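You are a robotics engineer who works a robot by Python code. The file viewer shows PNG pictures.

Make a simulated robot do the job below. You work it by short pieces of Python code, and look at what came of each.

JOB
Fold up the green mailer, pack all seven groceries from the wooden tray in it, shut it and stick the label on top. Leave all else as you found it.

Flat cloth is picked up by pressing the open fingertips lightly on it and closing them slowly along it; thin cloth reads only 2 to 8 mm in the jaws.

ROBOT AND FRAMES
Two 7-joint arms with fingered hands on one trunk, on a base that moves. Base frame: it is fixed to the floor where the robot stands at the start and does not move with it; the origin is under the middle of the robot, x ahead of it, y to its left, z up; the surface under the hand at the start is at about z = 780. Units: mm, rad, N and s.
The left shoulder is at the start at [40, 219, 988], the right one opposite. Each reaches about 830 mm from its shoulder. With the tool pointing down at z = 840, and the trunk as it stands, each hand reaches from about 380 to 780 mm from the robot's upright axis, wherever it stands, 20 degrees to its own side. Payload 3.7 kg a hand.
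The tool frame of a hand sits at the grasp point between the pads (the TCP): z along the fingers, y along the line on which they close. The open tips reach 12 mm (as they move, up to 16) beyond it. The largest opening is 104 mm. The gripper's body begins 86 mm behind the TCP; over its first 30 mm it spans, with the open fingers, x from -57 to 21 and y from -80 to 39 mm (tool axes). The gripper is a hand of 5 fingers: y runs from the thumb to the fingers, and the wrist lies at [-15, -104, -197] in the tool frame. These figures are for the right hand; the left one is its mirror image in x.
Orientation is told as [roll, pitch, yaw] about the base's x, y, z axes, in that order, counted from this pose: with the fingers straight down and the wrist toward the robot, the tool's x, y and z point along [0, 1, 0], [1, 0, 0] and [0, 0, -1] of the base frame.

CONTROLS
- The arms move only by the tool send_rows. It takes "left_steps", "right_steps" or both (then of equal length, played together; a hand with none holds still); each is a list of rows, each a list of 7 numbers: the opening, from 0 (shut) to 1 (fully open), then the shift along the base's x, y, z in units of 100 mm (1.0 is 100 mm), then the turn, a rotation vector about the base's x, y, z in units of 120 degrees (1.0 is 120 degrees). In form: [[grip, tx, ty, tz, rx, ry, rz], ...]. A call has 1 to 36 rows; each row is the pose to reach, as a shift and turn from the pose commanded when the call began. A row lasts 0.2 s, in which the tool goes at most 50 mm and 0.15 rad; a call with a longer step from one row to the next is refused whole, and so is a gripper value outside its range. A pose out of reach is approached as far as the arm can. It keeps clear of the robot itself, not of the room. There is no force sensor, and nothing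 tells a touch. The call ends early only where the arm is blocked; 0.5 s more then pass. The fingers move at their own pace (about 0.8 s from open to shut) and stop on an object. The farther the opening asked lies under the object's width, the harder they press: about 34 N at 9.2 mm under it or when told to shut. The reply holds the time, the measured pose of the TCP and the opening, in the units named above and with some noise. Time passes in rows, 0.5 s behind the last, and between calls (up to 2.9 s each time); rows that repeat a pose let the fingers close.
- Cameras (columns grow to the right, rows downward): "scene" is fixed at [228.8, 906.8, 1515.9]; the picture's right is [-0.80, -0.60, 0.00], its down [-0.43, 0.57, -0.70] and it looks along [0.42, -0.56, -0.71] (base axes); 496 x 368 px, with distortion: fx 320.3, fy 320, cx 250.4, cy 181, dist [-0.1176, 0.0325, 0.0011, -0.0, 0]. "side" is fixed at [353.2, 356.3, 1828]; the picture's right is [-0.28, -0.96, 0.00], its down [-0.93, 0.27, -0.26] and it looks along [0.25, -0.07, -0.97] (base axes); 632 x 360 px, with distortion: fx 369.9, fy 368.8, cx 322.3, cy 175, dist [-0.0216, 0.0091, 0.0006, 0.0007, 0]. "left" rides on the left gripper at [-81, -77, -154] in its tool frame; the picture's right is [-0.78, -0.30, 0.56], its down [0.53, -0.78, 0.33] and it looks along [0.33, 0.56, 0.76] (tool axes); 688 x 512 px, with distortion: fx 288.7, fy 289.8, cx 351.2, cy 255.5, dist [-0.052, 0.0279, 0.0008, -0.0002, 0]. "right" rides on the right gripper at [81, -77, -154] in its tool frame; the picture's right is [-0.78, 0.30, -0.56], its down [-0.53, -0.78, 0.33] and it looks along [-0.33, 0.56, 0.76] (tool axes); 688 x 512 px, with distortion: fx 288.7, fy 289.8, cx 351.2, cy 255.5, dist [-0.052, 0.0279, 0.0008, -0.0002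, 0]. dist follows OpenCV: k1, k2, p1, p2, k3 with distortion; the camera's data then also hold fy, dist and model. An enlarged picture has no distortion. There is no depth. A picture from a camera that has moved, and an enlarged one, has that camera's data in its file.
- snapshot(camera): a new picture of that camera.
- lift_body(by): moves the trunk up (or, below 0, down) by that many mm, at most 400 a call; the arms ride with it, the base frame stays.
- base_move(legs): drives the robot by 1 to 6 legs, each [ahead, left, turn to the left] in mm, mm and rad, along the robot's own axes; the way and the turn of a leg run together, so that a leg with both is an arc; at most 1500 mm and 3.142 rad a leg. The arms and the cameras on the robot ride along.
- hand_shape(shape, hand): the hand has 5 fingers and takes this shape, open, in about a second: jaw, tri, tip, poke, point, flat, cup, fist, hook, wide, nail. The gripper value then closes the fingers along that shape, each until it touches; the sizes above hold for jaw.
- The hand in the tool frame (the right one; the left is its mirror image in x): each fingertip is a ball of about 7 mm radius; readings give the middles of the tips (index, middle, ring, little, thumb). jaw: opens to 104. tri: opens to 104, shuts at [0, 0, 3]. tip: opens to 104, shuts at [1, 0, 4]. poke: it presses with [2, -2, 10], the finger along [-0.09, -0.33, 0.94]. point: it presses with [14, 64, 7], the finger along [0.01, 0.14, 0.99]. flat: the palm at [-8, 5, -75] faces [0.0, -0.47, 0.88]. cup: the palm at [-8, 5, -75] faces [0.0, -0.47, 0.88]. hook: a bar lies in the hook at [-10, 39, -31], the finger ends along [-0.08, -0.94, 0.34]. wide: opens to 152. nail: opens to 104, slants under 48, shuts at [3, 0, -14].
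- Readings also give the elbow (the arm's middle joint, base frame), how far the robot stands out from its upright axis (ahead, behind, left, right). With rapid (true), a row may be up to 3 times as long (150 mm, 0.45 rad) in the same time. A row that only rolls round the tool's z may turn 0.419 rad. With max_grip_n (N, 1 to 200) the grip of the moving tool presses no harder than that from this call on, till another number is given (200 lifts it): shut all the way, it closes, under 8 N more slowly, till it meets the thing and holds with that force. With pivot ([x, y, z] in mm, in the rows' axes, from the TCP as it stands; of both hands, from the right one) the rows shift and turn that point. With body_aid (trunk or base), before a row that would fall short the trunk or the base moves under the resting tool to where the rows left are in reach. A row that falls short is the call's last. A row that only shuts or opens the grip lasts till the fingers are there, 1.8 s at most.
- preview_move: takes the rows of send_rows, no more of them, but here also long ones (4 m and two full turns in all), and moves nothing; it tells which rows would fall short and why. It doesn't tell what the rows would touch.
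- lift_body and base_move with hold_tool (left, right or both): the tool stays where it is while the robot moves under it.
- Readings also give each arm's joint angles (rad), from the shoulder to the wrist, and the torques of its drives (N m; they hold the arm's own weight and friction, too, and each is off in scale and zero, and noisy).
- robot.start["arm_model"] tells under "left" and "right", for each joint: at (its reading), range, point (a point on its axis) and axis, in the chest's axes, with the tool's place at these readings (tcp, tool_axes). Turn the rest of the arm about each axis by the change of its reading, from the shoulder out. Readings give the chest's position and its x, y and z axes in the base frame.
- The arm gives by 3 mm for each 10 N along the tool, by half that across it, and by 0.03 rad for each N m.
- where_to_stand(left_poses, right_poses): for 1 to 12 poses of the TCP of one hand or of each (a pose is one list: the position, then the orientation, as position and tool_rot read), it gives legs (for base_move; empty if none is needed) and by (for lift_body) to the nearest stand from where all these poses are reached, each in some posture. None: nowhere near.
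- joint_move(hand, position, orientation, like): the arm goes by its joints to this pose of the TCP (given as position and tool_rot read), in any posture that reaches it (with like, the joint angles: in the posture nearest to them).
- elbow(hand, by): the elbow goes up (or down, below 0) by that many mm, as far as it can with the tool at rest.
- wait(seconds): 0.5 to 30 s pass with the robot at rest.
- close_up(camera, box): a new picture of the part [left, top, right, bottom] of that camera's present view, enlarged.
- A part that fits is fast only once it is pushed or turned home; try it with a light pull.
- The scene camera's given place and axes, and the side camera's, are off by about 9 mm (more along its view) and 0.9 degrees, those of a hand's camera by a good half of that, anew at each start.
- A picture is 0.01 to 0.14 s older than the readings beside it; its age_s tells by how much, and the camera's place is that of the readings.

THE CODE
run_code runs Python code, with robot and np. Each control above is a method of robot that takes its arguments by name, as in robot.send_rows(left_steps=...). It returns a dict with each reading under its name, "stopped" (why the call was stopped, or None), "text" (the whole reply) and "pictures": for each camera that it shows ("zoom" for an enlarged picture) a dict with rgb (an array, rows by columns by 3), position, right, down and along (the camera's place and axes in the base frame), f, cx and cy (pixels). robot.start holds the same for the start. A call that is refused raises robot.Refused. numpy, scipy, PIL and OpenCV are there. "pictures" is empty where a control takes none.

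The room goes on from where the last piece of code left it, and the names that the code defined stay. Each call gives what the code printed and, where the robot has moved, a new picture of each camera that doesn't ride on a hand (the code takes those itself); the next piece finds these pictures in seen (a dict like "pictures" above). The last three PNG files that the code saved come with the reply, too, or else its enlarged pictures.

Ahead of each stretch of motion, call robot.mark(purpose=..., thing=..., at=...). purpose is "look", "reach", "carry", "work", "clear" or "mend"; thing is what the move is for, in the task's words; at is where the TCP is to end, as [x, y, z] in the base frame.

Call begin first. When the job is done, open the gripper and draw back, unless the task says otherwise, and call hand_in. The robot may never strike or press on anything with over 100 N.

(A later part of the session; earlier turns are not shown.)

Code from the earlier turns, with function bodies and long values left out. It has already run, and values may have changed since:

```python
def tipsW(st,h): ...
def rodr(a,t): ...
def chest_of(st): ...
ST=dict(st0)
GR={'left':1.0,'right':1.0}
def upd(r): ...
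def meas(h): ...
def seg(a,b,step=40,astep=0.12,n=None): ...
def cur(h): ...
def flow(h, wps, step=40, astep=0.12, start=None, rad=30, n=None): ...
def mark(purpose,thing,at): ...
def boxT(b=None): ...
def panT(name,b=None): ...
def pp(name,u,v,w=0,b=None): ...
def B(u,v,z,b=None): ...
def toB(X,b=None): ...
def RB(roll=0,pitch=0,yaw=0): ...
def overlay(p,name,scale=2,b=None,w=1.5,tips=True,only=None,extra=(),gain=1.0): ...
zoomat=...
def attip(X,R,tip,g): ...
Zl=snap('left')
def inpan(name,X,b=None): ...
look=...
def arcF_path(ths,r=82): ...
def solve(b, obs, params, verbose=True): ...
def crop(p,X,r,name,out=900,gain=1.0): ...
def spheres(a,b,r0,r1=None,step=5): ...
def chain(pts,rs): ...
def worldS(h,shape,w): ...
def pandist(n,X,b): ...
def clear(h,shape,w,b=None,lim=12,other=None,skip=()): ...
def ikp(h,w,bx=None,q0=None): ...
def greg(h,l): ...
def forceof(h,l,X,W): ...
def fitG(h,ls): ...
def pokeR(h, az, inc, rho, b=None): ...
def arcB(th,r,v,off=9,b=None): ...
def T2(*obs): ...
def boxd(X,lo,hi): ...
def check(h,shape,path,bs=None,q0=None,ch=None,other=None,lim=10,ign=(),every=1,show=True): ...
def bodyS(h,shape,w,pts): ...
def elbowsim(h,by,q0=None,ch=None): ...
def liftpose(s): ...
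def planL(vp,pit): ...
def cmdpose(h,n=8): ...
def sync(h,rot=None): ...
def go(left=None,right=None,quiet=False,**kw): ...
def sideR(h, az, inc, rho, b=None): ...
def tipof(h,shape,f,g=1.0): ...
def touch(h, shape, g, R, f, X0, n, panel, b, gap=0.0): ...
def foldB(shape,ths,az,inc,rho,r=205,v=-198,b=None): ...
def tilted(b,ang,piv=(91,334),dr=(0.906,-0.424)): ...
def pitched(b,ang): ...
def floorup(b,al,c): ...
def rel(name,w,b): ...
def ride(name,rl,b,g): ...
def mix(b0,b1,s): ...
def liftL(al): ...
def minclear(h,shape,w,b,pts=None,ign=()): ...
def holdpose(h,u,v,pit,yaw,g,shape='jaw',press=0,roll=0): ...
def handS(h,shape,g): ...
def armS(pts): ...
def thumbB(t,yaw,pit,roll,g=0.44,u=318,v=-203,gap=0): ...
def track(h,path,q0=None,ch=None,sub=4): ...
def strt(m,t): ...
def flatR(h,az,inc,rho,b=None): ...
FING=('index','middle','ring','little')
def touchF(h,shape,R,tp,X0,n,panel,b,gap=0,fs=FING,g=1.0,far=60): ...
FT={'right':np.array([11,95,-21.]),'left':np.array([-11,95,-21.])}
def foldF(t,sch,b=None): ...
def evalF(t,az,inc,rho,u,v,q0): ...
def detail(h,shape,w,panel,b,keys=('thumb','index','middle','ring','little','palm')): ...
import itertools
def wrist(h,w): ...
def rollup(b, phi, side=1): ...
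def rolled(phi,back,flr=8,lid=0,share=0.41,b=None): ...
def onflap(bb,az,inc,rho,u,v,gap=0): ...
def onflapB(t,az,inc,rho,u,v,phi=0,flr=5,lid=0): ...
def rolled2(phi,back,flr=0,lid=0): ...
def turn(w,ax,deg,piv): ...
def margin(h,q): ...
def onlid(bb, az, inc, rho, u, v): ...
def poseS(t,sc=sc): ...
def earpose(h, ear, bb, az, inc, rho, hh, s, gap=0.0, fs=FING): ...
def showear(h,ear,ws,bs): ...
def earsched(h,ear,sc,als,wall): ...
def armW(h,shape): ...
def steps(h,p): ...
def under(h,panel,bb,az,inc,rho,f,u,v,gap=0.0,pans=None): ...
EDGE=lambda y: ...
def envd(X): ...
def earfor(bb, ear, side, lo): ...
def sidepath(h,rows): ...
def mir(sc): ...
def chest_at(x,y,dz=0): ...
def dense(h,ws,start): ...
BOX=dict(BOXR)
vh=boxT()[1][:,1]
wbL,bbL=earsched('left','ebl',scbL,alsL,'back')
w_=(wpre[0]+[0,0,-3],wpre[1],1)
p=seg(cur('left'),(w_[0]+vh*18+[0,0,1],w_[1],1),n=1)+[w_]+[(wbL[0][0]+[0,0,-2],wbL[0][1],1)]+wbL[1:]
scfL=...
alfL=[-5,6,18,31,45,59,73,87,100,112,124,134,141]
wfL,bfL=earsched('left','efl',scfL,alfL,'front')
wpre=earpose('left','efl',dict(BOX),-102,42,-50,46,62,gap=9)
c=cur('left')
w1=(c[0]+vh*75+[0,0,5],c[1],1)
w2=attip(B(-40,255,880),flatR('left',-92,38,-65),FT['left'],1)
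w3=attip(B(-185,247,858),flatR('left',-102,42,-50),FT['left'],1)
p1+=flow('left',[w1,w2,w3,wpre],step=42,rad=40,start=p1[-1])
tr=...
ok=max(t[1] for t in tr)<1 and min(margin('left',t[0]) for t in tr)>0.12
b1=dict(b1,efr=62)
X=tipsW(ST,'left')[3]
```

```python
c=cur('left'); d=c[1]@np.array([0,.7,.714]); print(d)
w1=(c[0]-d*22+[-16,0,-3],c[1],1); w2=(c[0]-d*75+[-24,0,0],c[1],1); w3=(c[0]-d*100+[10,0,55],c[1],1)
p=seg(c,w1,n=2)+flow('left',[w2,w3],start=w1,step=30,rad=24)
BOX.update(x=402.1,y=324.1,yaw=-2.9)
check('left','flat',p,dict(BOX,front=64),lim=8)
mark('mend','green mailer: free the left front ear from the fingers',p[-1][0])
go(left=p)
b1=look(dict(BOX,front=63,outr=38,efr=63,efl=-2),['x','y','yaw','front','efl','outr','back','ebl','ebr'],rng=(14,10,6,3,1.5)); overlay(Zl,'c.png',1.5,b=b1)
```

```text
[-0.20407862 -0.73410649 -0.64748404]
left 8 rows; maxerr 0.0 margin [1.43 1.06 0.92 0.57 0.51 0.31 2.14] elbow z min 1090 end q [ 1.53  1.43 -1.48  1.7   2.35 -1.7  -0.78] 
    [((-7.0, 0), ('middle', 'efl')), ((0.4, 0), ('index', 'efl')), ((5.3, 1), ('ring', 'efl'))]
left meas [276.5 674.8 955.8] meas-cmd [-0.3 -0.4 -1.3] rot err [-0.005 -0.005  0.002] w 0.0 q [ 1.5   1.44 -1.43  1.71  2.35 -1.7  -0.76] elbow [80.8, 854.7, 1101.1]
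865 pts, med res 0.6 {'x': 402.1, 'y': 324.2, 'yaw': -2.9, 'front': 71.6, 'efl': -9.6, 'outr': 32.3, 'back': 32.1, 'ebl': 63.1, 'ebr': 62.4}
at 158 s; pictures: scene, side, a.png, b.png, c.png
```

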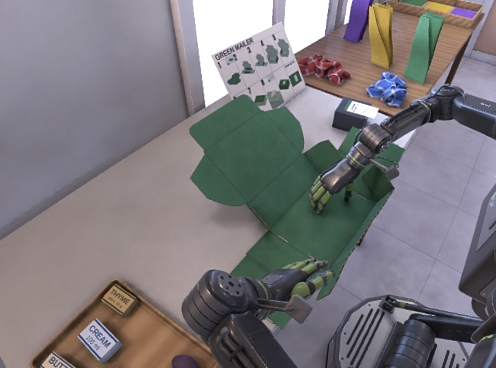

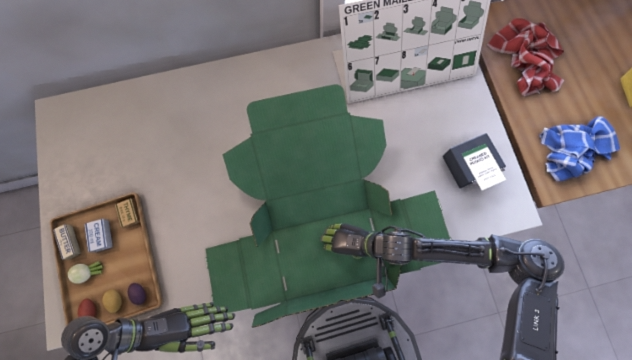

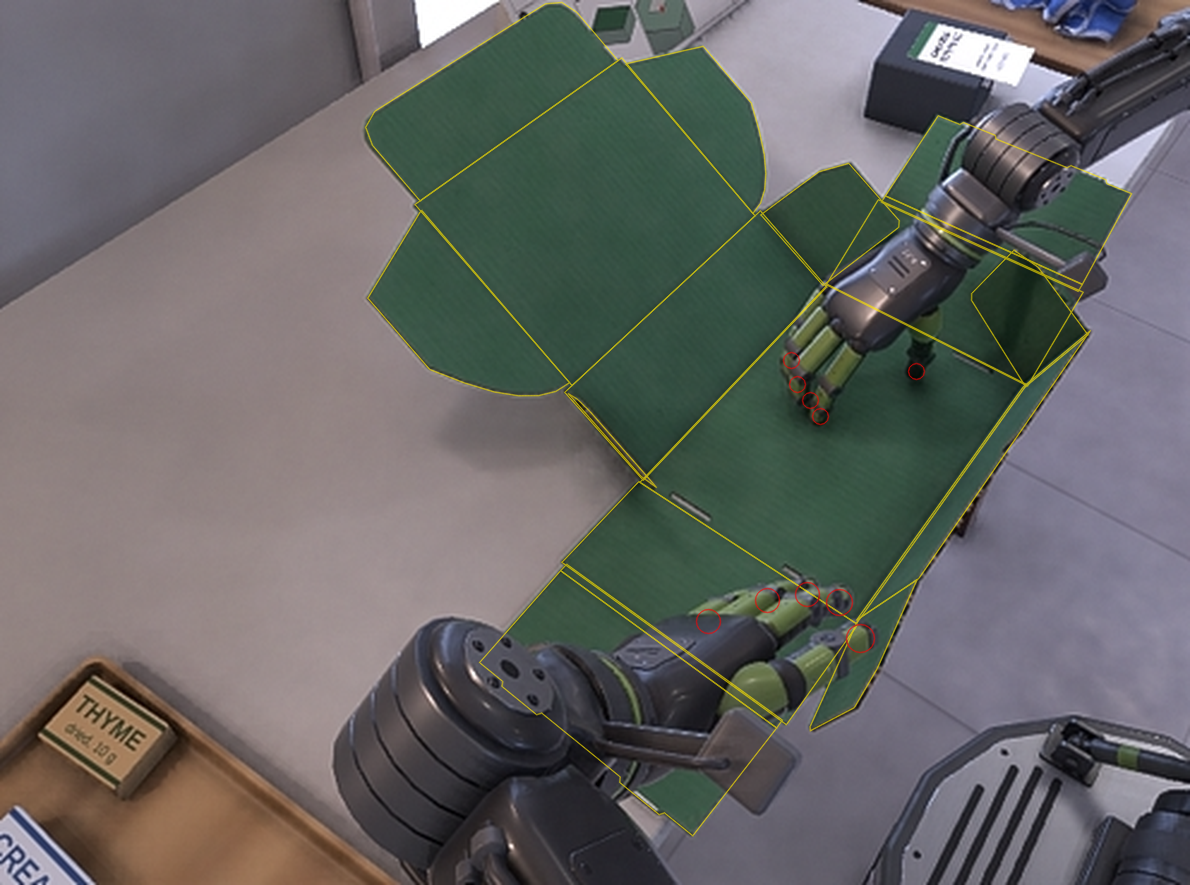

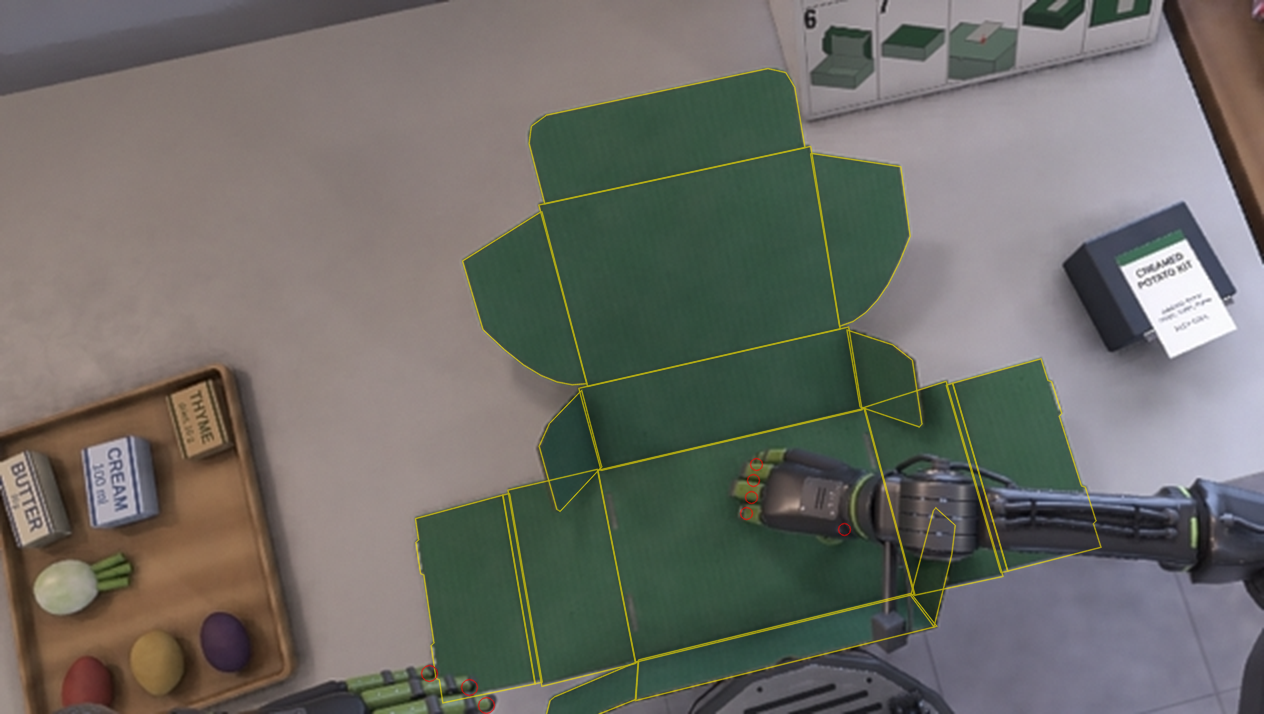

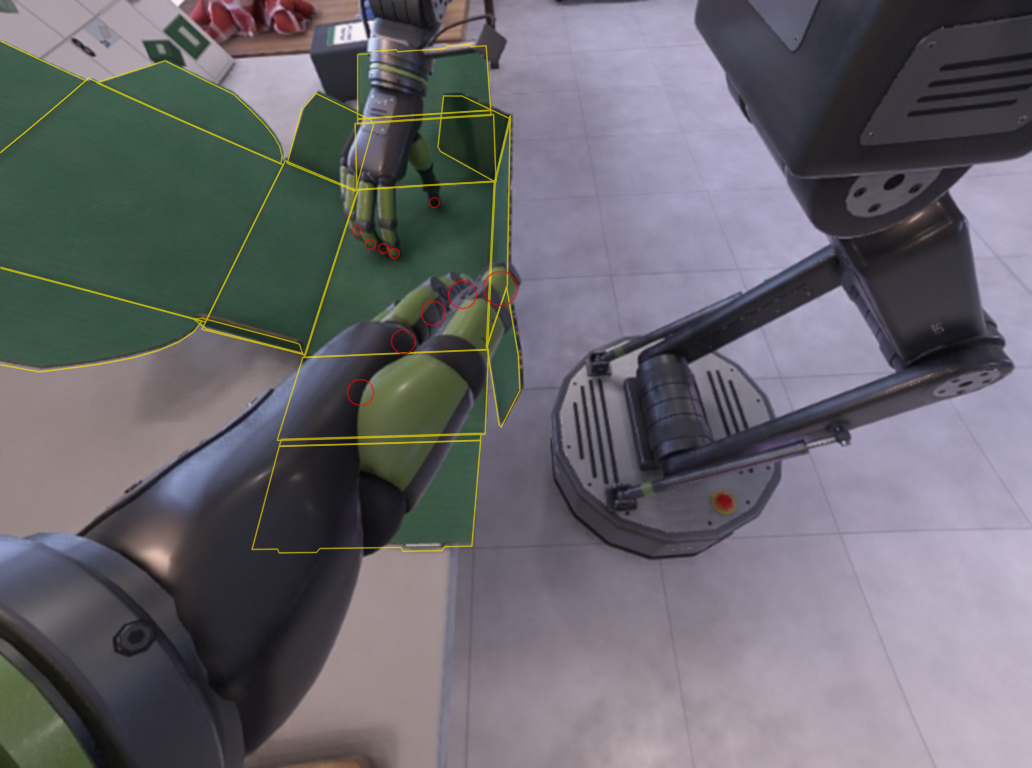

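```python
BOX.update(x=402.1,y=324.2,yaw=-2.9,front=71.6,efl=-9.6,outr=32.3,back=32.1,ebl=63,ebr=62.4,efr=63); vh=boxT()[1][:,1]; uh=boxT()[1][:,0]
def eargrasp(bb,h,s,tau,g,twist=0,back=0):
    t,Rp=panT('ebl',bb); z=-(np.cos(np.radians(tau))*Rp[:,0]+np.sin(np.radians(tau))*Rp[:,1]); y=Rp[:,2]; R=np.c_[np.cross(y,z),y,z]
    R=R@rodr(np.array([1.,0,0]),np.radians(twist))
    return (pp('ebl',96.7+h,139.7+s,0,bb)-back*R[:,2]-3*R[:,2],R,g)
IGN=[(f,'ebl') for f in list(FING)+['thumb']]
q0=np.array(ST['left_joint angles']); ch=chest_of(ST)
for h_,s_ in ((60,70),):
  for th,al,taus in ((32,63,(35,45,55,65)),(50,90,(25,35,45)),(68,112,(10,20,30,40)),(90,112,(10,20,30)),(90,122,(10,20,30))):
    for tau in taus:
        bb=dict(BOX,back=th,ebl=al); w=eargrasp(bb,h_,s_,tau,0.0); t1=track('left',seg(cur('left'),w,n=6),q0,sub=2); q,e,pts=t1[-1]
        print(th,al,tau,minclear('left','jaw',w,bb,pts,IGN),round(e),round(margin('left',q),2),q.round(2),toB(wrist('left',w)).round())
```

```text
32 63 35 (35.4, 'little', 'fll') 40 0.01 [ 1.32  0.27 -1.    0.33  1.97 -2.   -1.61] [237. 311. 995.]
32 63 45 (41.2, 'little', 'fll') 18 0.18 [ 1.37  0.36 -1.4   0.43  2.38 -1.82 -1.71] [ 207.  324. 1005.]
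32 63 55 (47.6, 'little', 'fll') 0 0.33 [ 1.35  0.46 -1.36  0.59  2.39 -1.68 -1.76] [ 174.  335. 1010.]
32 63 65 (49.5, 'palm', 'ebl') 0 0.46 [ 1.29  0.64 -1.32  0.91  2.4  -1.44 -1.77] [ 140.  344. 1010.]
50 90 25 (29.8, 'little', 'back') 0 0.54 [ 1.44  0.53 -1.46  1.04  2.14 -1.47 -1.07] [ 148.  244. 1061.]
50 90 35 (35.6, 'little', 'fll') 0 0.71 [ 1.43  0.64 -1.45  1.27  2.06 -1.3  -1.05] [ 114.  244. 1070.]
50 90 45 (42.2, 'little', 'lid') 0 0.87 [ 1.42  0.74 -1.45  1.47  1.95 -1.14 -1.04] [  79.  244. 1073.]
68 112 10 (11.9, 'little', 'lid') 0 0.85 [ 1.47  0.66 -1.54  1.47  1.88 -1.15 -0.47] [  80.  202. 1068.]
68 112 20 (20.5, 'little', 'lid') 0 0.88 [ 1.49  0.71 -1.55  1.63  1.7  -1.07 -0.38] [  49.  190. 1074.]
68 112 30 (25.9, 'little', 'back') 0 0.73 [ 1.49  0.74 -1.57  1.78  1.48 -1.01 -0.28] [  16.  177. 1074.]
68 112 40 (31.6, 'little', 'lid') 0 0.6 [ 1.48  0.77 -1.58  1.91  1.23 -0.98 -0.17] [ -17.  166. 1067.]
90 112 10 (11.9, 'little', 'lid') 0 0.57 [ 1.41  0.88 -1.59  1.94  1.37 -0.82 -0.2 ] [ -26.  202. 1041.]
90 112 20 (20.5, 'little', 'lid') 0 0.45 [ 1.37  0.9  -1.58  2.06  1.05 -0.82 -0.03] [ -58.  190. 1034.]
90 112 30 (25.9, 'little', 'back') 0 0.35 [ 1.3   0.9  -1.56  2.17  0.74 -0.88  0.09] [ -88.  177. 1022.]
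90 122 10 (5.5, 'little', 'lid') 0 0.54 [ 1.42  0.84 -1.61  1.98  1.16 -0.85  0.14] [ -35.  180. 1041.]
90 122 20 (13.8, 'little', 'lid') 0 0.43 [ 1.38  0.82 -1.59  2.08  0.87 -0.94  0.28] [ -64.  162. 1034.]
90 122 30 (21.0, 'little', 'lid') 0 0.35 [ 1.32  0.8  -1.59  2.17  0.6  -1.06  0.36] [ -92.  145. 1022.]
at 158 s; pictures: none, as the robot has not moved
```

```python
wg=eargrasp(BOX,58,68,60,0.45); wpre=eargrasp(BOX,58,68,60,0.45,back=60)
c=cur('left'); p=flow('left',[(c[0]*0.5+wpre[0]*0.5+[0,-20,45],mixR(c[1],wpre[1],.5) if 'mixR' in globals() else seg(c,wpre,n=2)[0][1],.7),wpre,wg],step=42,rad=36)
steps('left',p); tr=check('left','jaw',p,BOX,other=armW('right','jaw'),lim=14)
if max(t[1] for t in tr)<1 and min(margin('left',t[0]) for t in tr)>0.15:
    mark('reach','green mailer: its left back ear',wg[0])
    upd(robot.hand_shape(shape='jaw',hand='left')); GR['left']=1.0
    go(left=p)
    b1=look(dict(BOX),['x','y','yaw','front','outr','back','ebl'],rng=(6,3,1.5)); overlay(Zl,'c.png',1.5,b=b1); print([inpan('ebl',x,b1).round().tolist() for x in tipsW(ST,'left')])
```

```text
steps [25, 41, 41, 41, 40, 40, 40, 40, 40, 16] [0.07, 0.11, 0.11, 0.11, 0.12, 0.12, 0.12, 0.1, 0.03, 0.0]
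left 10 rows; maxerr 0.0 margin [1.46 0.96 1.15 0.75 0.46 0.33 1.25] elbow z min 1037 end q [ 1.3   0.56 -1.31  0.78  2.37 -1.55 -1.75] 
    []
left meas [524.1 493.5 864.7] meas-cmd [-0.2  3.5 -1.4] rot err [-0.005  0.001 -0.004] w 47.0 q [ 1.34  0.58 -1.39  0.8   2.44 -1.53 -1.76] elbow [287.0, 701.4, 1041.2]
702 pts, med res 0.77 {'x': 402.1, 'y': 324.6, 'yaw': -2.9, 'front': 71.6, 'outr': 32.1, 'back': 32.0, 'ebl': 62.5}
[[148.0, 210.0, 28.0], [163.0, 202.0, 28.0], [178.0, 197.0, 29.0], [197.0, 200.0, 29.0], [154.0, 209.0, -35.0]]
at 162 s; pictures: scene, side, a.png, b.png, c.png
```

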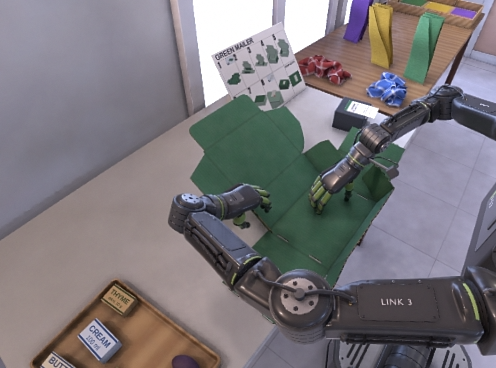

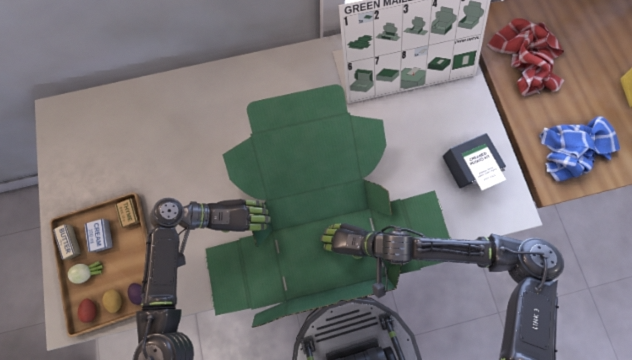

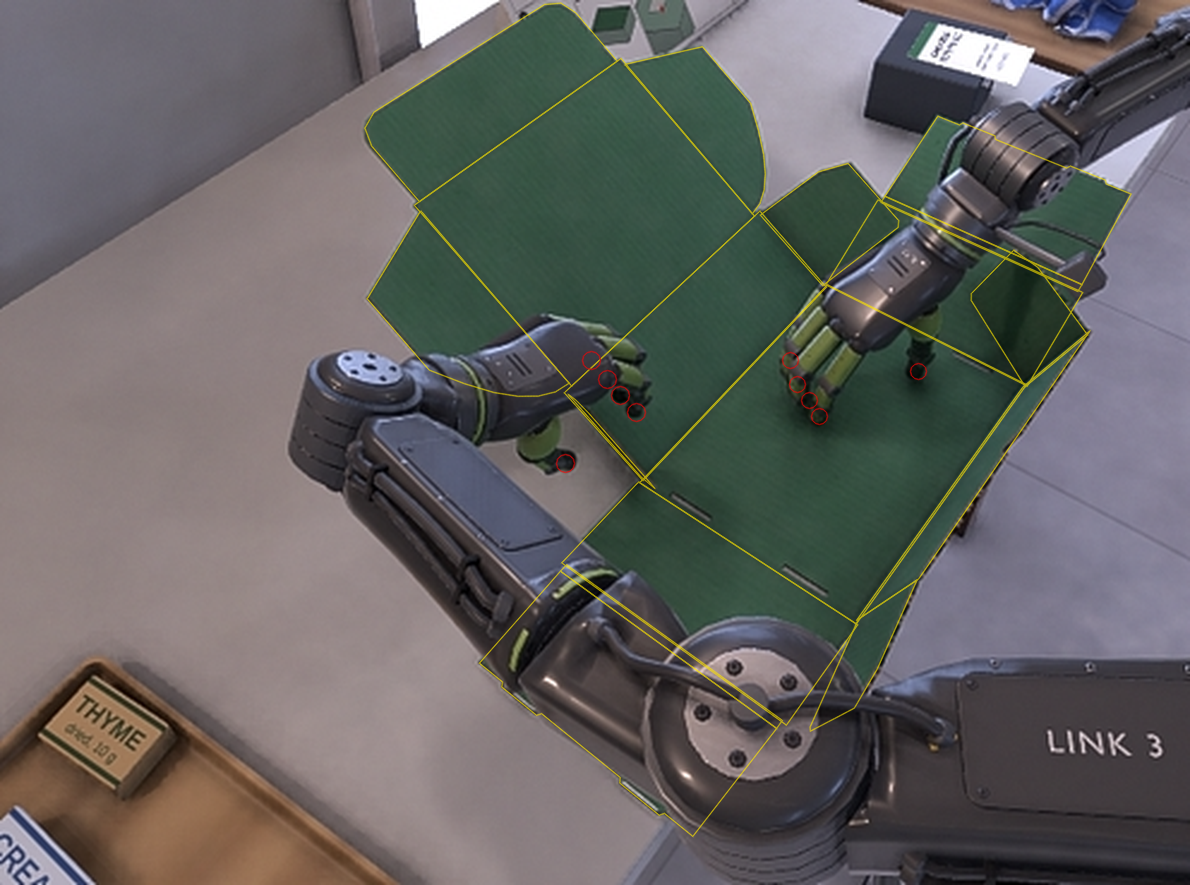

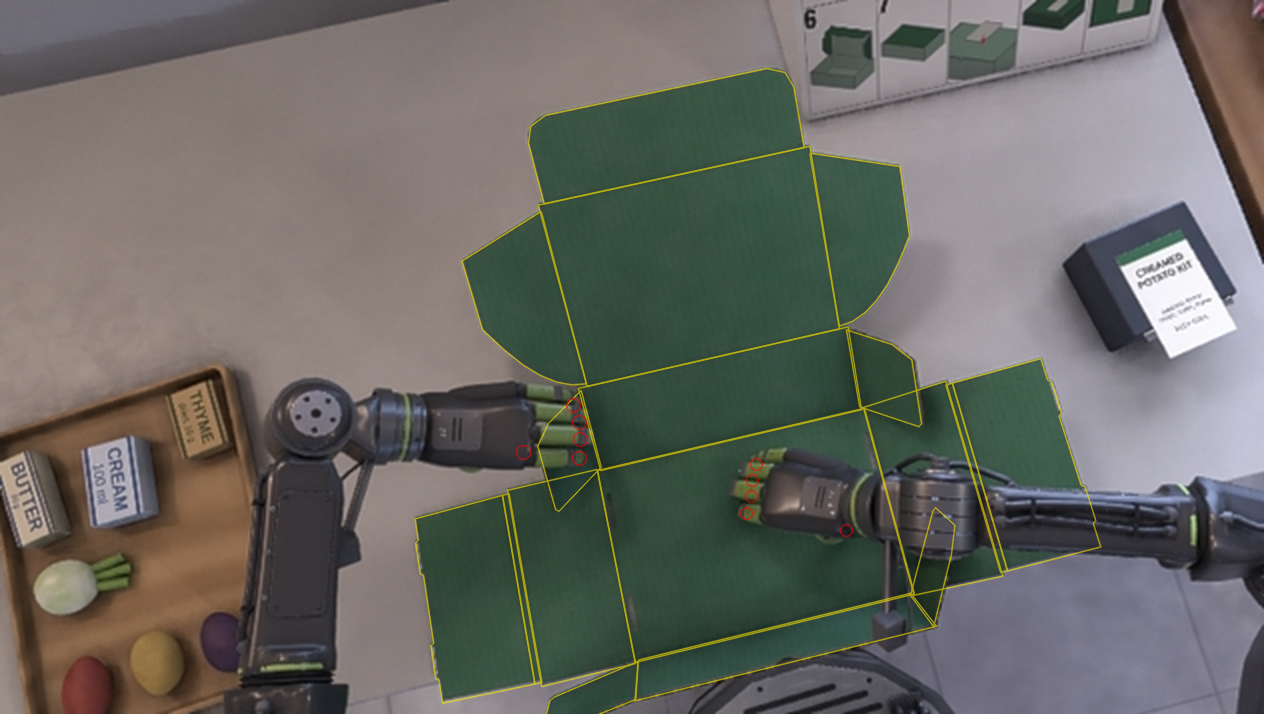

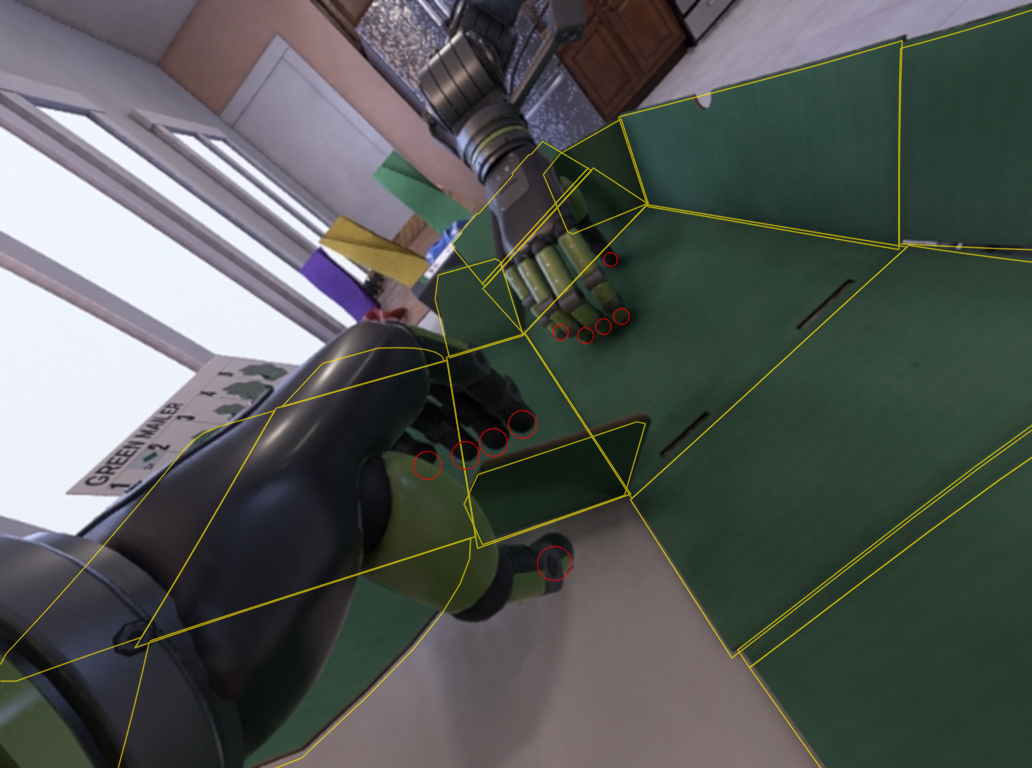

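```python
mark('work','green mailer: stand the back wall up by its left ear',eargrasp(dict(BOX,back=66,ebl=116),58,68,24,0)[0])
c=cur('left'); go(left=[(c[0],c[1],0.0)],max_grip_n=12); print(ST['left_fingertips'])
n=11; ss=np.cumsum([0.6]+[1]*(n-2)+[0.5]); ss/=ss[-1]
bs=[dict(BOX,back=32+34*s,ebl=63+53*s) for s in ss]; p=[eargrasp(bb,58,68,60-36*s,0) for bb,s in zip(bs,ss)]; steps('left',p)
tr=check('left','jaw',p,bs,other=armW('right','jaw'),lim=14,ign=IGN)
print(minclear('right','jaw',(meas('right')[0],meas('right')[1],.8),bs[-1],None,[(k,q) for k in list(FING)+['thumb'] for q in('floor','table')]))
if max(t[1] for t in tr)<1 and min(margin('left',t[0]) for t in tr)>0.15:
    go(left=p)
    b1=look(dict(bs[-1]),['x','y','yaw','front','outr','back','lid','ebl','ebr'],rng=(10,6,3,1.5)); overlay(Zl,'c.png',1.5,b=b1); print([inpan('ebl',x,b1).round().tolist() for x in tipsW(ST,'left')])
```

```text
left meas [524.2 493.2 864.5] meas-cmd [-0.1  3.2 -1.6] rot err [-0.005  0.001 -0.006] w 0.0 q [ 1.34  0.58 -1.39  0.8   2.44 -1.54 -1.76] elbow [287.0, 701.4, 1041.2]
[[-5.9, 3.9, 4.9], [11.3, 4.8, 4.0], [26.9, 5.9, 0.9], [43.5, 2.3, -12.6], [0.1, -8.8, 3.2]]
steps [5, 9, 9, 9, 9, 8, 8, 8, 7, 7, 3] [0.06, 0.09, 0.09, 0.09, 0.09, 0.09, 0.09, 0.09, 0.09, 0.09, 0.05]
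left 11 rows; maxerr 0.0 margin [1.29 1.01 0.75 0.85 0.45 0.54 1.31] elbow z min 1047 end q [ 1.68  0.67 -1.81  1.66  1.73 -0.93 -0.28] 
    []
(36.5, 'little', 'back')
left meas [473.4 429.5 865.9] meas-cmd [ 1.3 -0.6  3.9] rot err [ 0.001 -0.017 -0.006] w 0.0 q [ 1.68  0.67 -1.8   1.66  1.71 -0.93 -0.27] elbow [275.9, 722.3, 1124.5]
580 pts, med res 0.62 {'x': 402.5, 'y': 324.1, 'yaw': -2.8, 'front': 71.6, 'outr': 31.5, 'back': 62.3, 'lid': 1.3, 'ebl': 113.5, 'ebr': 64.3}
[[150.0, 216.0, 6.0], [159.0, 201.0, 6.0], [170.0, 189.0, 5.0], [189.0, 181.0, 2.0], [154.0, 212.0, -7.0]]
at 167 s; pictures: scene, side, a.png, b.png, c.png
```

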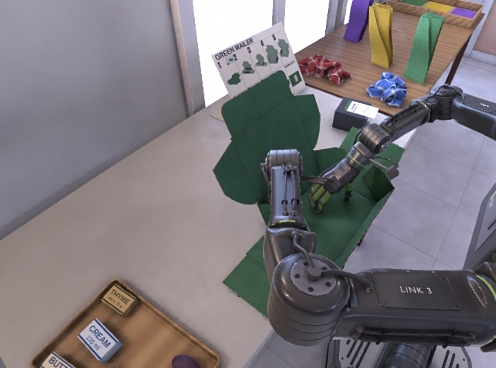

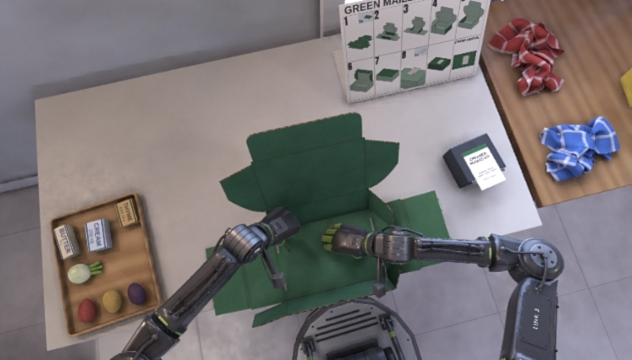

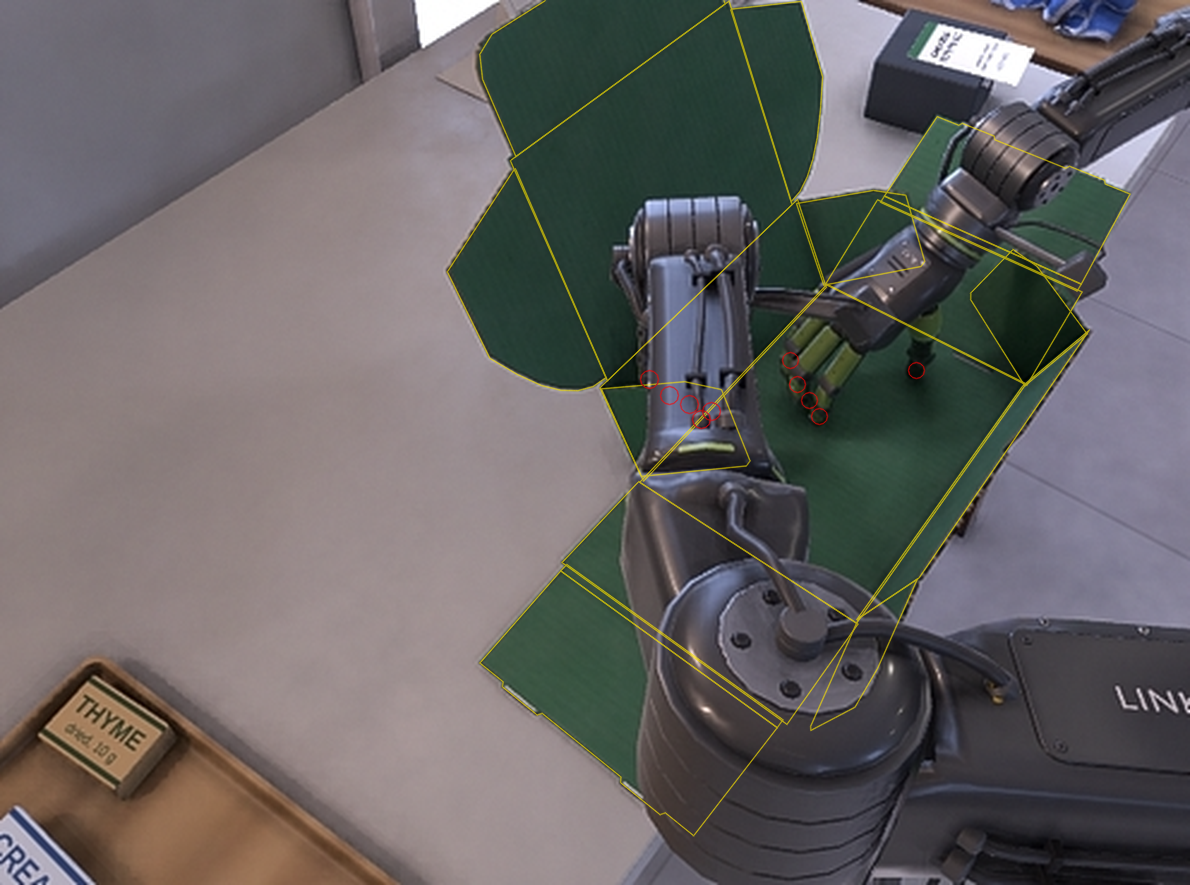

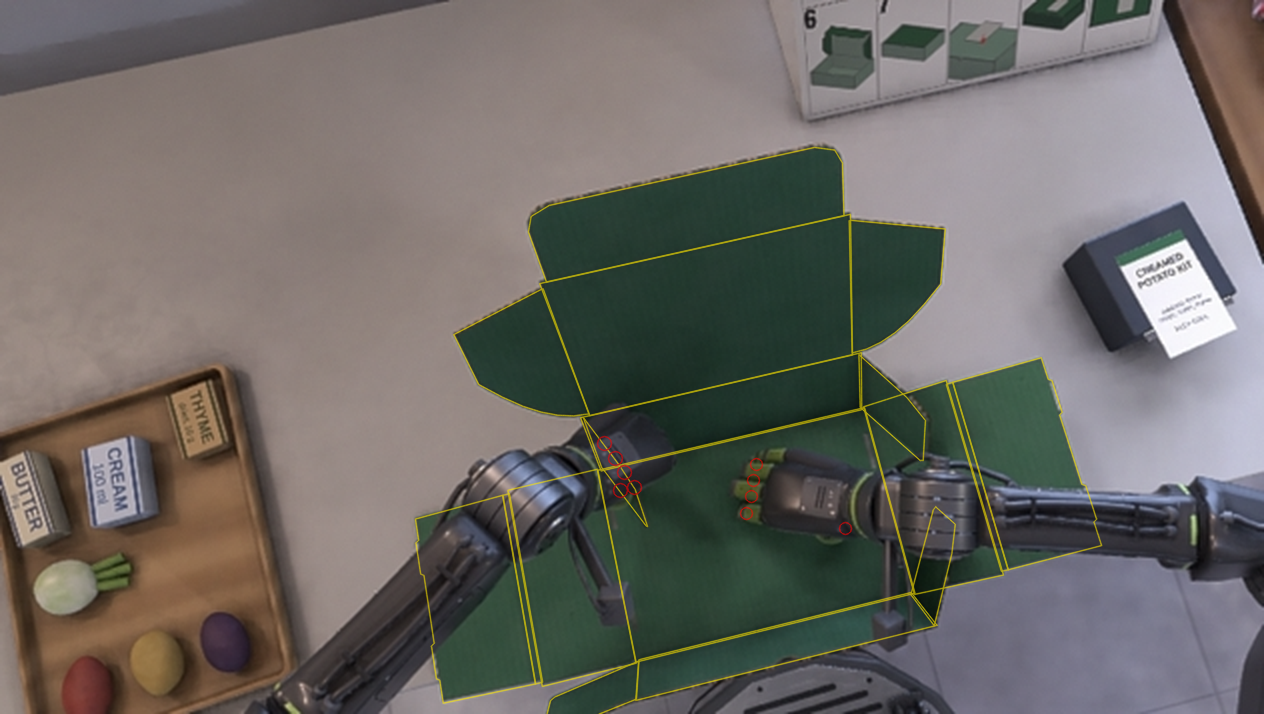

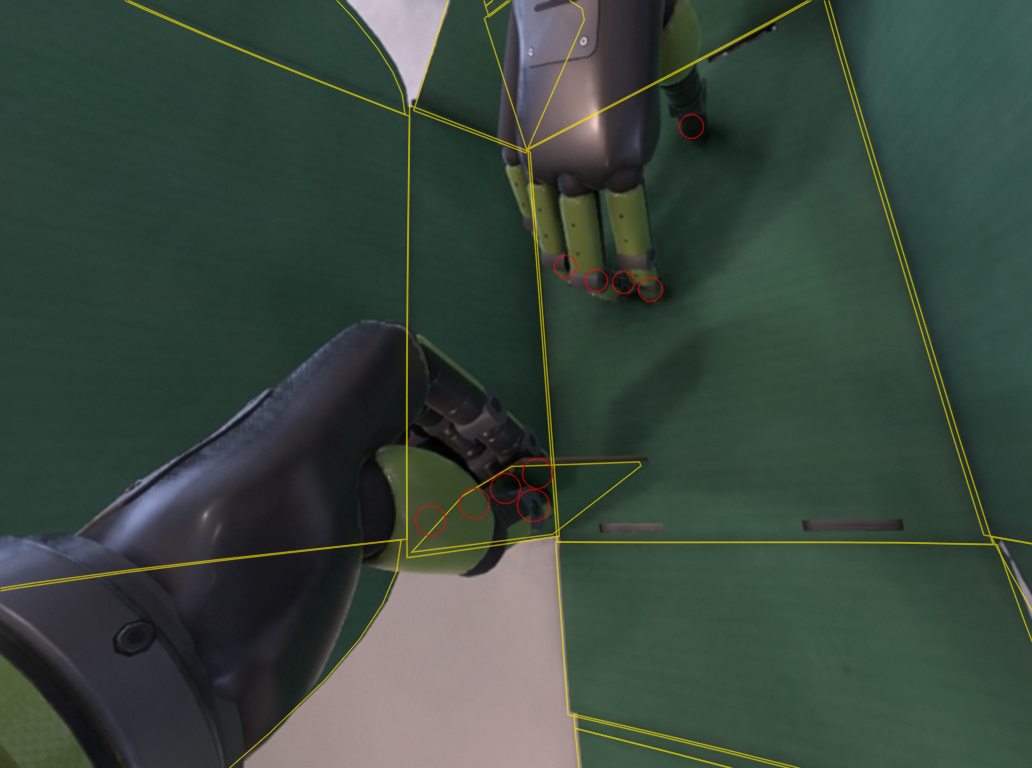

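```python
BOX.update(x=402.5,y=324.1,yaw=-2.8,outr=31.5,back=62.3,ebl=113.5,ebr=64,lid=1.3)
def sidestate(s,phi,beta,b=None):
    bb=dict(b or BOX); bb['out'+s]=phi; bb['sp'+s]=beta/2; bb['in'+s]=beta/2; return bb
def rollpose(h,bb,r,pit,g,u=5,gap=0.0,yaw=90,tgap=None):
    s='r' if h=='right' else 'l'; sv=-1 if h=='right' else 1; R=RB(0,pit,-sv*yaw); pan='in'+s
    def place(g):
        S=handS(h,'jaw',g); A=np.vstack([S[k] for k in FING]); n=-panT(pan,bb)[1][:,2]; P=pp(pan,u,sv*(243+r),0,bb)-R@S['middle'][-1,:3]
        for k in np.arange(45,-10,-0.5):
            if (pandist(pan,P+n*k+A[:,:3]@R.T,bb)-A[:,3]).min()<=gap: break
        return (P+n*k,R,g)
    if tgap is None: return place(g)
    for g in np.arange(1,-0.001,-0.01):
        w=place(g); T_=worldS(h,'jaw',w)['thumb']
        if min((pandist(p,T_[:,:3],bb)-T_[:,3]).min() for p in('out'+s,'sp'+s))<=tgap: break
    return w
def raisepath(h,phis,pits,rs,betas):
    s='r' if h=='right' else 'l'; bs=[]
    for ph,be in zip(phis,betas):
        bb=sidestate(s,ph,be)
        for e in('ef'+s,'eb'+s): bb[e]=earfor(bb,e,'out'+s,BOX[e])
        bs.append(bb)
    return [rollpose(h,bb,r,p,0.0) for bb,r,p in zip(bs,rs,pits)],bs
wsB,bsB=raisepath('right',[31.5,38,47,56,65,73,80,86],[-50,-47,-42,-37,-32,-27,-23,-20],[76,75,74,73,72,71,70,70],[0,1,2,3,4,5,6,7])
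for w,bb in zip(wsB,bsB): print(bb['outr'],min(detail('right','jaw',w,'inr',bb,FING),key=lambda x:x[1]),minclear('right','jaw',w,bb,None,[(k,'inr') for k in FING]))
w0=rollpose('right',bsB[0],76,-50,0.0,gap=4); c=cur('right'); m=meas('right')
wa=(B(5,-70,925),RB(0,-8,70),.6); wb=(B(0,-250,950),RB(0,-30,85),.2); wc=(w0[0]-vh*38+[0,0,38],w0[1],0); wd=(w0[0]-vh*22+[0,0,2],w0[1],0)
p1=seg(c,(m[0]+[0,0,10],c[1],.8),n=2); p1+=flow('right',[wa,wb,wc,wd,w0],start=p1[-1],step=42,rad=26); steps('right',p1+wsB)
oL=armW('left','jaw'); t1=check('right','jaw',p1,BOX,other=oL,lim=14,ign=('floor',)); t2=check('right','jaw',wsB,bsB,q0=t1[-1][0],other=oL,lim=14)
BE=dict(BOX,back=90,front=90,efr=90,ebr=90,ebl=116)
betas=[14,26,40,55,70,85,100,115,130,145,160,172,180]; pits=np.interp(betas,[0,60,90,130,180],[-20,-16,-14,-4,0])
bsC=[sidestate('r',90,be,BE) for be in betas]
wsC=[rollpose('right',bb,70-28*be/180,p,np.interp(be,[0,25,55,75],[0,.2,.55,.65]),tgap=(None if be<80 else 1)) for bb,be,p in zip(bsC,betas,pits)]
for w,bb,be in zip(wsC,bsC,betas): print(be,round(w[2],2),toB(w[0]).round(),min(detail('right','jaw',w,'inr',bb,FING),key=lambda x:x[1]),detail('right','jaw',w,'outr',bb,('thumb',))[0],minclear('right','jaw',w,bb,None,[(k,'inr') for k in FING]+[('thumb','outr')]))
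t3=check('right','jaw',wsC,bsC,q0=t2[-1][0],lim=6)
```

```text
31.5 ('middle', np.float64(-0.2), 13, 21, [4.0, -340.0, -7.0]) (19.1, 'wrist', 'disp')
38 ('middle', np.float64(-0.3), 14, 21, [5.0, -337.0, -9.0]) (33.8, 'thumb', 'inr')
47 ('middle', np.float64(-0.3), 14, 21, [5.0, -338.0, -8.0]) (31.9, 'thumb', 'inr')
56 ('middle', np.float64(-0.2), 14, 21, [5.0, -338.0, -8.0]) (29.9, 'thumb', 'inr')
65 ('middle', np.float64(-0.0), 14, 21, [5.0, -338.0, -8.0]) (27.8, 'thumb', 'inr')
73 ('middle', np.float64(-0.3), 14, 21, [5.0, -338.0, -8.0]) (25.6, 'thumb', 'inr')
80 ('middle', np.float64(-0.3), 14, 21, [5.0, -338.0, -8.0]) (23.9, 'thumb', 'inr')
86 ('middle', np.float64(-0.4), 15, 21, [5.0, -334.0, -9.0]) (21.6, 'thumb', 'inr')
steps [14, 14, 24, 40, 40, 38, 40, 40, 40, 39, 39, 40, 39, 36, 16, 5, 25, 31, 31, 31, 28, 24, 21] [0.0, 0.0, 0.03, 0.05, 0.05, 0.09, 0.1, 0.1, 0.1, 0.11, 0.11, 0.11, 0.1, 0.02, 0.0, 0.0, 0.05, 0.09, 0.09, 0.09, 0.09, 0.07, 0.05]
right 15 rows; maxerr 0.0 margin [1.6  1.13 1.06 0.47 0.01 0.38 1.08] elbow z min 990 end q [ 0.65  1.13 -0.94  1.15  2.85 -1.57 -1.92] 
    [((0.5, 0), ('thumb', 'table')), ((1.8, 0), ('middle', 'table')), ((2.6, 0), ('index', 'table')), ((3.8, 14), ('middle', 'inr')), ((5.8, 0), ('ring', 'table')), ((9.9, 14), ('ring', 'inr')), ((13.5, 14), ('index', 'inr'))]
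right 8 rows; maxerr 0.0 margin [1.8  1.29 1.54 0.66 0.01 0.45 1.09] elbow z min 992 end q [ 1.14  1.12 -1.03  1.86  2.21 -1.12 -0.96] 
    [((-0.4, 7), ('middle', 'inr')), ((4.5, 7), ('ring', 'inr')), ((6.2, 7), ('index', 'inr')), ((9.4, 1), ('little', 'inr'))]
14 0.11 [  -6. -151.  949.] ('middle', np.float64(-0.0), 16, 21, [5.0, -327.0, -9.0]) ('thumb', np.float64(61.9), 18, 19, [-6.0, -304.0, -20.0]) (25.7, 'thumb', 'inr')
26 0.21 [  -6. -139.  942.] ('middle', np.float64(-0.0), 19, 20, [5.0, -309.0, -8.0]) ('thumb', np.float64(51.9), 18, 19, [-6.0, -295.0, -12.0]) (26.6, 'thumb', 'inr')
40 0.38 [  -6. -132.  931.] ('middle', np.float64(-0.5), 19, 20, [5.0, -307.0, -8.0]) ('thumb', np.float64(39.1), 18, 19, [-6.0, -282.0, -14.0]) (29.0, 'thumb', 'inr')
55 0.55 [  -6. -130.  916.] ('middle', np.float64(-0.0), 19, 20, [5.0, -304.0, -8.0]) ('thumb', np.float64(26.9), 18, 19, [-6.0, -266.0, -21.0]) (24.4, 'thumb', 'inr')
70 0.62 [  -6. -125.  901.] ('middle', np.float64(-0.5), 19, 20, [5.0, -302.0, -8.0]) ('thumb', np.float64(15.2), 18, 19, [-6.0, -250.0, -20.0]) (15.5, 'thumb', 'spr')
85 0.55 [  -6. -118.  888.] ('middle', np.float64(-0.0), 19, 20, [5.0, -300.0, -8.0]) ('thumb', np.float64(0.3), 18, 19, [-6.0, -238.0, -9.0]) (0.7, 'thumb', 'spr')
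100 0.54 [  -6. -118.  874.] ('middle', np.float64(-0.5), 19, 20, [5.0, -297.0, -8.0]) ('thumb', np.float64(0.0), 18, 19, [-6.0, -226.0, -9.0]) (2.1, 'thumb', 'spr')
115 0.5 [  -6. -120.  863.] ('middle', np.float64(-0.5), 19, 20, [5.0, -295.0, -8.0]) ('thumb', np.float64(0.5), 18, 19, [-6.0, -218.0, -10.0]) (3.2, 'thumb', 'spr')
130 0.43 [  -6. -123.  854.] ('index', np.float64(0.0), 16, 17, [-12.0, -292.0, -9.0]) ('thumb', np.float64(0.2), 18, 19, [-6.0, -211.0, -9.0]) (2.1, 'thumb', 'spr')
145 0.34 [  -6. -127.  845.] ('index', np.float64(-0.1), 16, 17, [-12.0, -290.0, -8.0]) ('thumb', np.float64(0.1), 18, 19, [-6.0, -203.0, -9.0]) (2.8, 'thumb', 'spr')
160 0.24 [  -6. -132.  839.] ('index', np.float64(-0.2), 16, 17, [-12.0, -288.0, -8.0]) ('thumb', np.float64(0.3), 18, 19, [-6.0, -198.0, -9.0]) (3.6, 'thumb', 'efr')
172 0.16 [  -6. -137.  837.] ('index', np.float64(-0.1), 18, 19, [-12.0, -286.0, -8.0]) ('thumb', np.float64(1.0), 18, 19, [-6.0, -196.0, -10.0]) (4.3, 'thumb', 'efr')
180 0.1 [  -6. -140.  836.] ('index', np.float64(-0.1), 19, 20, [-12.0, -285.0, -8.0]) ('thumb', np.float64(0.7), 18, 19, [-6.0, -195.0, -10.0]) (3.6, 'index', 'efr')
right 13 rows; maxerr 0.0 margin [1.79 1.32 1.27 0.62 0.7  0.91 2.1 ] elbow z min 1025 end q [ 1.18  0.93 -1.29  1.88  1.74 -1.09 -0.71] 
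    [((-0.5, 6), ('middle', 'inr')), ((-0.3, 7), ('index', 'inr')), ((0.0, 6), ('thumb', 'outr')), ((0.7, 5), ('thumb', 'spr')), ((1.0, 12), ('ring', 'inr')), ((2.5, 12), ('little', 'inr')), ((3.4, 9), ('thumb', 'efr')), ((3.6, 12), ('index', 'efr')), ((3.7, 12), ('middle', 'ebr')), ((4.7, 12), ('ring', 'ebr'))]
at 167 s; pictures: none, as the robot has not moved
```

```python
qR=np.array(ST['right_joint angles']); res=[]
for pit,g,yaw,u in itertools.product((-24,-30,-36,-42),(0.3,0.6,0.9),(80,92,104),(-20,10)):
    w=rollpose('right',bsB[0],72,pit,g,gap=3,yaw=yaw,u=u); tq=track('right',flow('right',[wa,wb,w],step=70,astep=.25),qR,sub=2); q,e,pts=tq[-1]
    mc=minclear('right','jaw',w,bsB[0],pts,[(k,'inr') for k in FING]); dd=min(detail('right','jaw',w,'inr',bsB[0],FING),key=lambda x:x[1])
    S=worldS('right','jaw',w)[dd[0]]; i=dd[2]; Xe=pp('inr',dd[4][0],-334,0,bsB[0]); nn=Xe-S[i,:3]; up=np.degrees(np.arcsin(nn[2]/np.linalg.norm(nn))); tang=S[min(i+1,len(S)-1),:3]-S[i-1,:3]; sl=np.degrees(np.arctan2(tang@vh,-tang[2]))
    res.append((round(min(mc[0],15)+min(margin('right',q),0.25)*60+min(sl,25)*0.5-e,1),pit,g,yaw,u,mc,dd[0],dd[2],'slope',round(sl),round(margin('right',q),2),q.round(2).tolist()))
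res.sort(reverse=True); [print(r) for r in res[:14]];
```

```text
(np.float64(42.5), -24, 0.6, 104, 10, (15.6, 'thumb', 'table'), 'middle', 9, 'slope', 46, 0.34, [1.01, 1.08, -1.16, 1.09, 2.41, -1.67, -1.86])
(np.float64(42.5), -24, 0.6, 104, -20, (15.6, 'thumb', 'table'), 'middle', 9, 'slope', 46, 0.41, [0.95, 1.19, -1.16, 1.25, 2.45, -1.6, -1.85])
(np.float64(42.5), -24, 0.6, 92, 10, (15.6, 'thumb', 'table'), 'middle', 9, 'slope', 47, 0.35, [0.92, 1.23, -1.15, 1.29, 2.51, -1.42, -1.77])
(np.float64(42.5), -24, 0.6, 92, -20, (15.6, 'thumb', 'table'), 'middle', 9, 'slope', 47, 0.31, [0.86, 1.33, -1.16, 1.42, 2.55, -1.36, -1.8])
(np.float64(42.5), -24, 0.6, 80, 10, (15.6, 'thumb', 'table'), 'middle', 9, 'slope', 46, 0.25, [0.83, 1.38, -1.16, 1.49, 2.61, -1.14, -1.72])
(np.float64(42.5), -24, 0.3, 104, 10, (27.9, 'thumb', 'table'), 'middle', 9, 'slope', 36, 0.38, [1.0, 1.1, -1.16, 1.17, 2.42, -1.63, -1.82])
(np.float64(42.5), -24, 0.3, 104, -20, (27.9, 'thumb', 'table'), 'middle', 9, 'slope', 36, 0.4, [0.95, 1.2, -1.16, 1.32, 2.46, -1.56, -1.82])
(np.float64(42.5), -24, 0.3, 92, 10, (27.9, 'thumb', 'table'), 'middle', 9, 'slope', 37, 0.36, [0.92, 1.24, -1.15, 1.35, 2.51, -1.38, -1.73])
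(np.float64(42.5), -24, 0.3, 92, -20, (27.9, 'thumb', 'table'), 'middle', 9, 'slope', 37, 0.31, [0.87, 1.34, -1.16, 1.48, 2.55, -1.32, -1.76])
(np.float64(42.5), -24, 0.3, 80, 10, (27.9, 'thumb', 'table'), 'middle', 9, 'slope', 36, 0.27, [0.85, 1.37, -1.16, 1.53, 2.59, -1.11, -1.68])
(np.float64(42.5), -30, 0.3, 104, 10, (23.6, 'thumb', 'table'), 'middle', 9, 'slope', 42, 0.32, [0.98, 1.06, -1.15, 1.07, 2.5, -1.69, -1.87])
(np.float64(42.5), -30, 0.3, 104, -20, (23.6, 'thumb', 'table'), 'middle', 9, 'slope', 42, 0.32, [0.91, 1.17, -1.15, 1.23, 2.54, -1.62, -1.88])
(np.float64(42.5), -30, 0.3, 92, 10, (23.6, 'thumb', 'table'), 'middle', 9, 'slope', 43, 0.26, [0.88, 1.21, -1.14, 1.27, 2.61, -1.43, -1.81])
(np.float64(42.2), -36, 0.3, 104, -20, (20.8, 'thumb', 'table'), 'middle', 9, 'slope', 48, 0.25, [0.88, 1.13, -1.14, 1.14, 2.62, -1.69, -1.93])
at 167 s; pictures: none, as the robot has not moved
```

```python
phis=[31.5,37,44,52,60,68,75,81,86]; bsB=[]
for ph,be in zip(phis,[0,1,2,3,4,5,6,7,7]):
    bb=sidestate('r',ph,be)
    for e in('efr','ebr'): bb[e]=earfor(bb,e,'outr',BOX[e])
    bsB.append(bb)
wsB=[rollpose('right',bb,np.interp(bb['outr'],[31,50,86],[86,74,68]),np.interp(bb['outr'],[31,86],[-25,-22]),np.interp(bb['outr'],[31,86],[.3,.25]),yaw=91) for bb in bsB]
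for w,bb in zip(wsB,bsB): print(bb['outr'],toB(w[0]).round(),min(detail('right','jaw',w,'inr',bb,FING),key=lambda x:x[1]))
w0=(wsB[0][0]+[0,0,-3]-vh*2,wsB[0][1],.3)
wb=(B(0,-265,945),RB(0,-20,86),.4); wc=(w0[0]-vh*52+[0,0,75],w0[1],.3); wd=(w0[0]-vh*34+[0,0,4],w0[1],.3)
p1=seg(c,(m[0]+[0,0,10],c[1],.8),n=2); p1+=flow('right',[wa,wb,wc,wd,w0],start=p1[-1],step=42,rad=24); steps('right',p1+wsB[1:])
t1=check('right','jaw',p1,BOX,other=oL,lim=14,ign=('floor',)); t2=check('right','jaw',wsB,bsB,q0=t1[-1][0],other=oL,lim=14)
cl=cur('left'); ml=meas('left'); hinge=B(96.7,toB(ml[0])[1],781); rad=(ml[0]-hinge); rad/=np.linalg.norm(rad); print(rad)
wLp=(ml[0]-rad*8,cl[1],0.0); print(wLp[0]-cl[0])
```

```text
31.5 [  -6. -340.  845.] ('middle', np.float64(-0.2), 13, 20, [5.0, -340.0, -6.0])
37 [  -6. -329.  862.] ('middle', np.float64(-0.2), 13, 20, [5.0, -339.0, -7.0])
44 [  -6. -313.  880.] ('middle', np.float64(-0.2), 13, 20, [5.0, -338.0, -8.0])
52 [  -6. -292.  899.] ('middle', np.float64(-0.1), 13, 20, [5.0, -337.0, -9.0])
60 [  -6. -268.  917.] ('middle', np.float64(-0.2), 13, 20, [5.0, -338.0, -8.0])
68 [  -6. -241.  931.] ('middle', np.float64(-0.2), 13, 20, [5.0, -339.0, -8.0])
75 [  -6. -217.  940.] ('middle', np.float64(-0.3), 14, 20, [5.0, -334.0, -9.0])
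81 [  -6. -196.  944.] ('middle', np.float64(-0.4), 14, 20, [5.0, -333.0, -9.0])
86 [  -6. -180.  946.] ('middle', np.float64(-0.1), 14, 20, [5.0, -333.0, -9.0])
steps [14, 14, 25, 41, 41, 39, 41, 41, 41, 41, 41, 41, 41, 40, 39, 17, 24, 25, 28, 30, 30, 26, 22, 16] [0.0, 0.0, 0.03, 0.05, 0.05, 0.07, 0.07, 0.07, 0.07, 0.07, 0.04, 0.04, 0.04, 0.01, 0.0, 0.0, 0.01, 0.01, 0.01, 0.01, 0.01, 0.01, 0.01, 0.0]
right 16 rows; maxerr 0.0 margin [1.6  1.13 1.06 0.47 0.31 0.44 1.25] elbow z min 1011 end q [ 0.95  1.29 -1.17  1.38  2.55 -1.38 -1.73] 
    [((0.5, 0), ('thumb', 'table')), ((1.8, 0), ('middle', 'table')), ((1.9, 15), ('middle', 'inr')), ((2.6, 0), ('index', 'table')), ((5.8, 0), ('ring', 'table')), ((7.7, 15), ('ring', 'inr')), ((11.7, 15), ('little', 'inr')), ((13.1, 15), ('index', 'inr'))]
right 9 rows; maxerr 0.0 margin [1.76 1.26 1.4  0.69 0.31 0.63 1.28] elbow z min 1046 end q [ 1.2   1.16 -1.15  1.83  2.32 -1.1  -1.09] 
    [((-0.4, 7), ('middle', 'inr')), ((4.6, 7), ('ring', 'inr')), ((5.6, 8), ('index', 'inr')), ((9.4, 0), ('little', 'inr'))]
[-0.3429027   0.01677074  0.93922121]
[ 4.02380327 -0.78321777 -3.60810546]
at 167 s; pictures: none, as the robot has not moved
```

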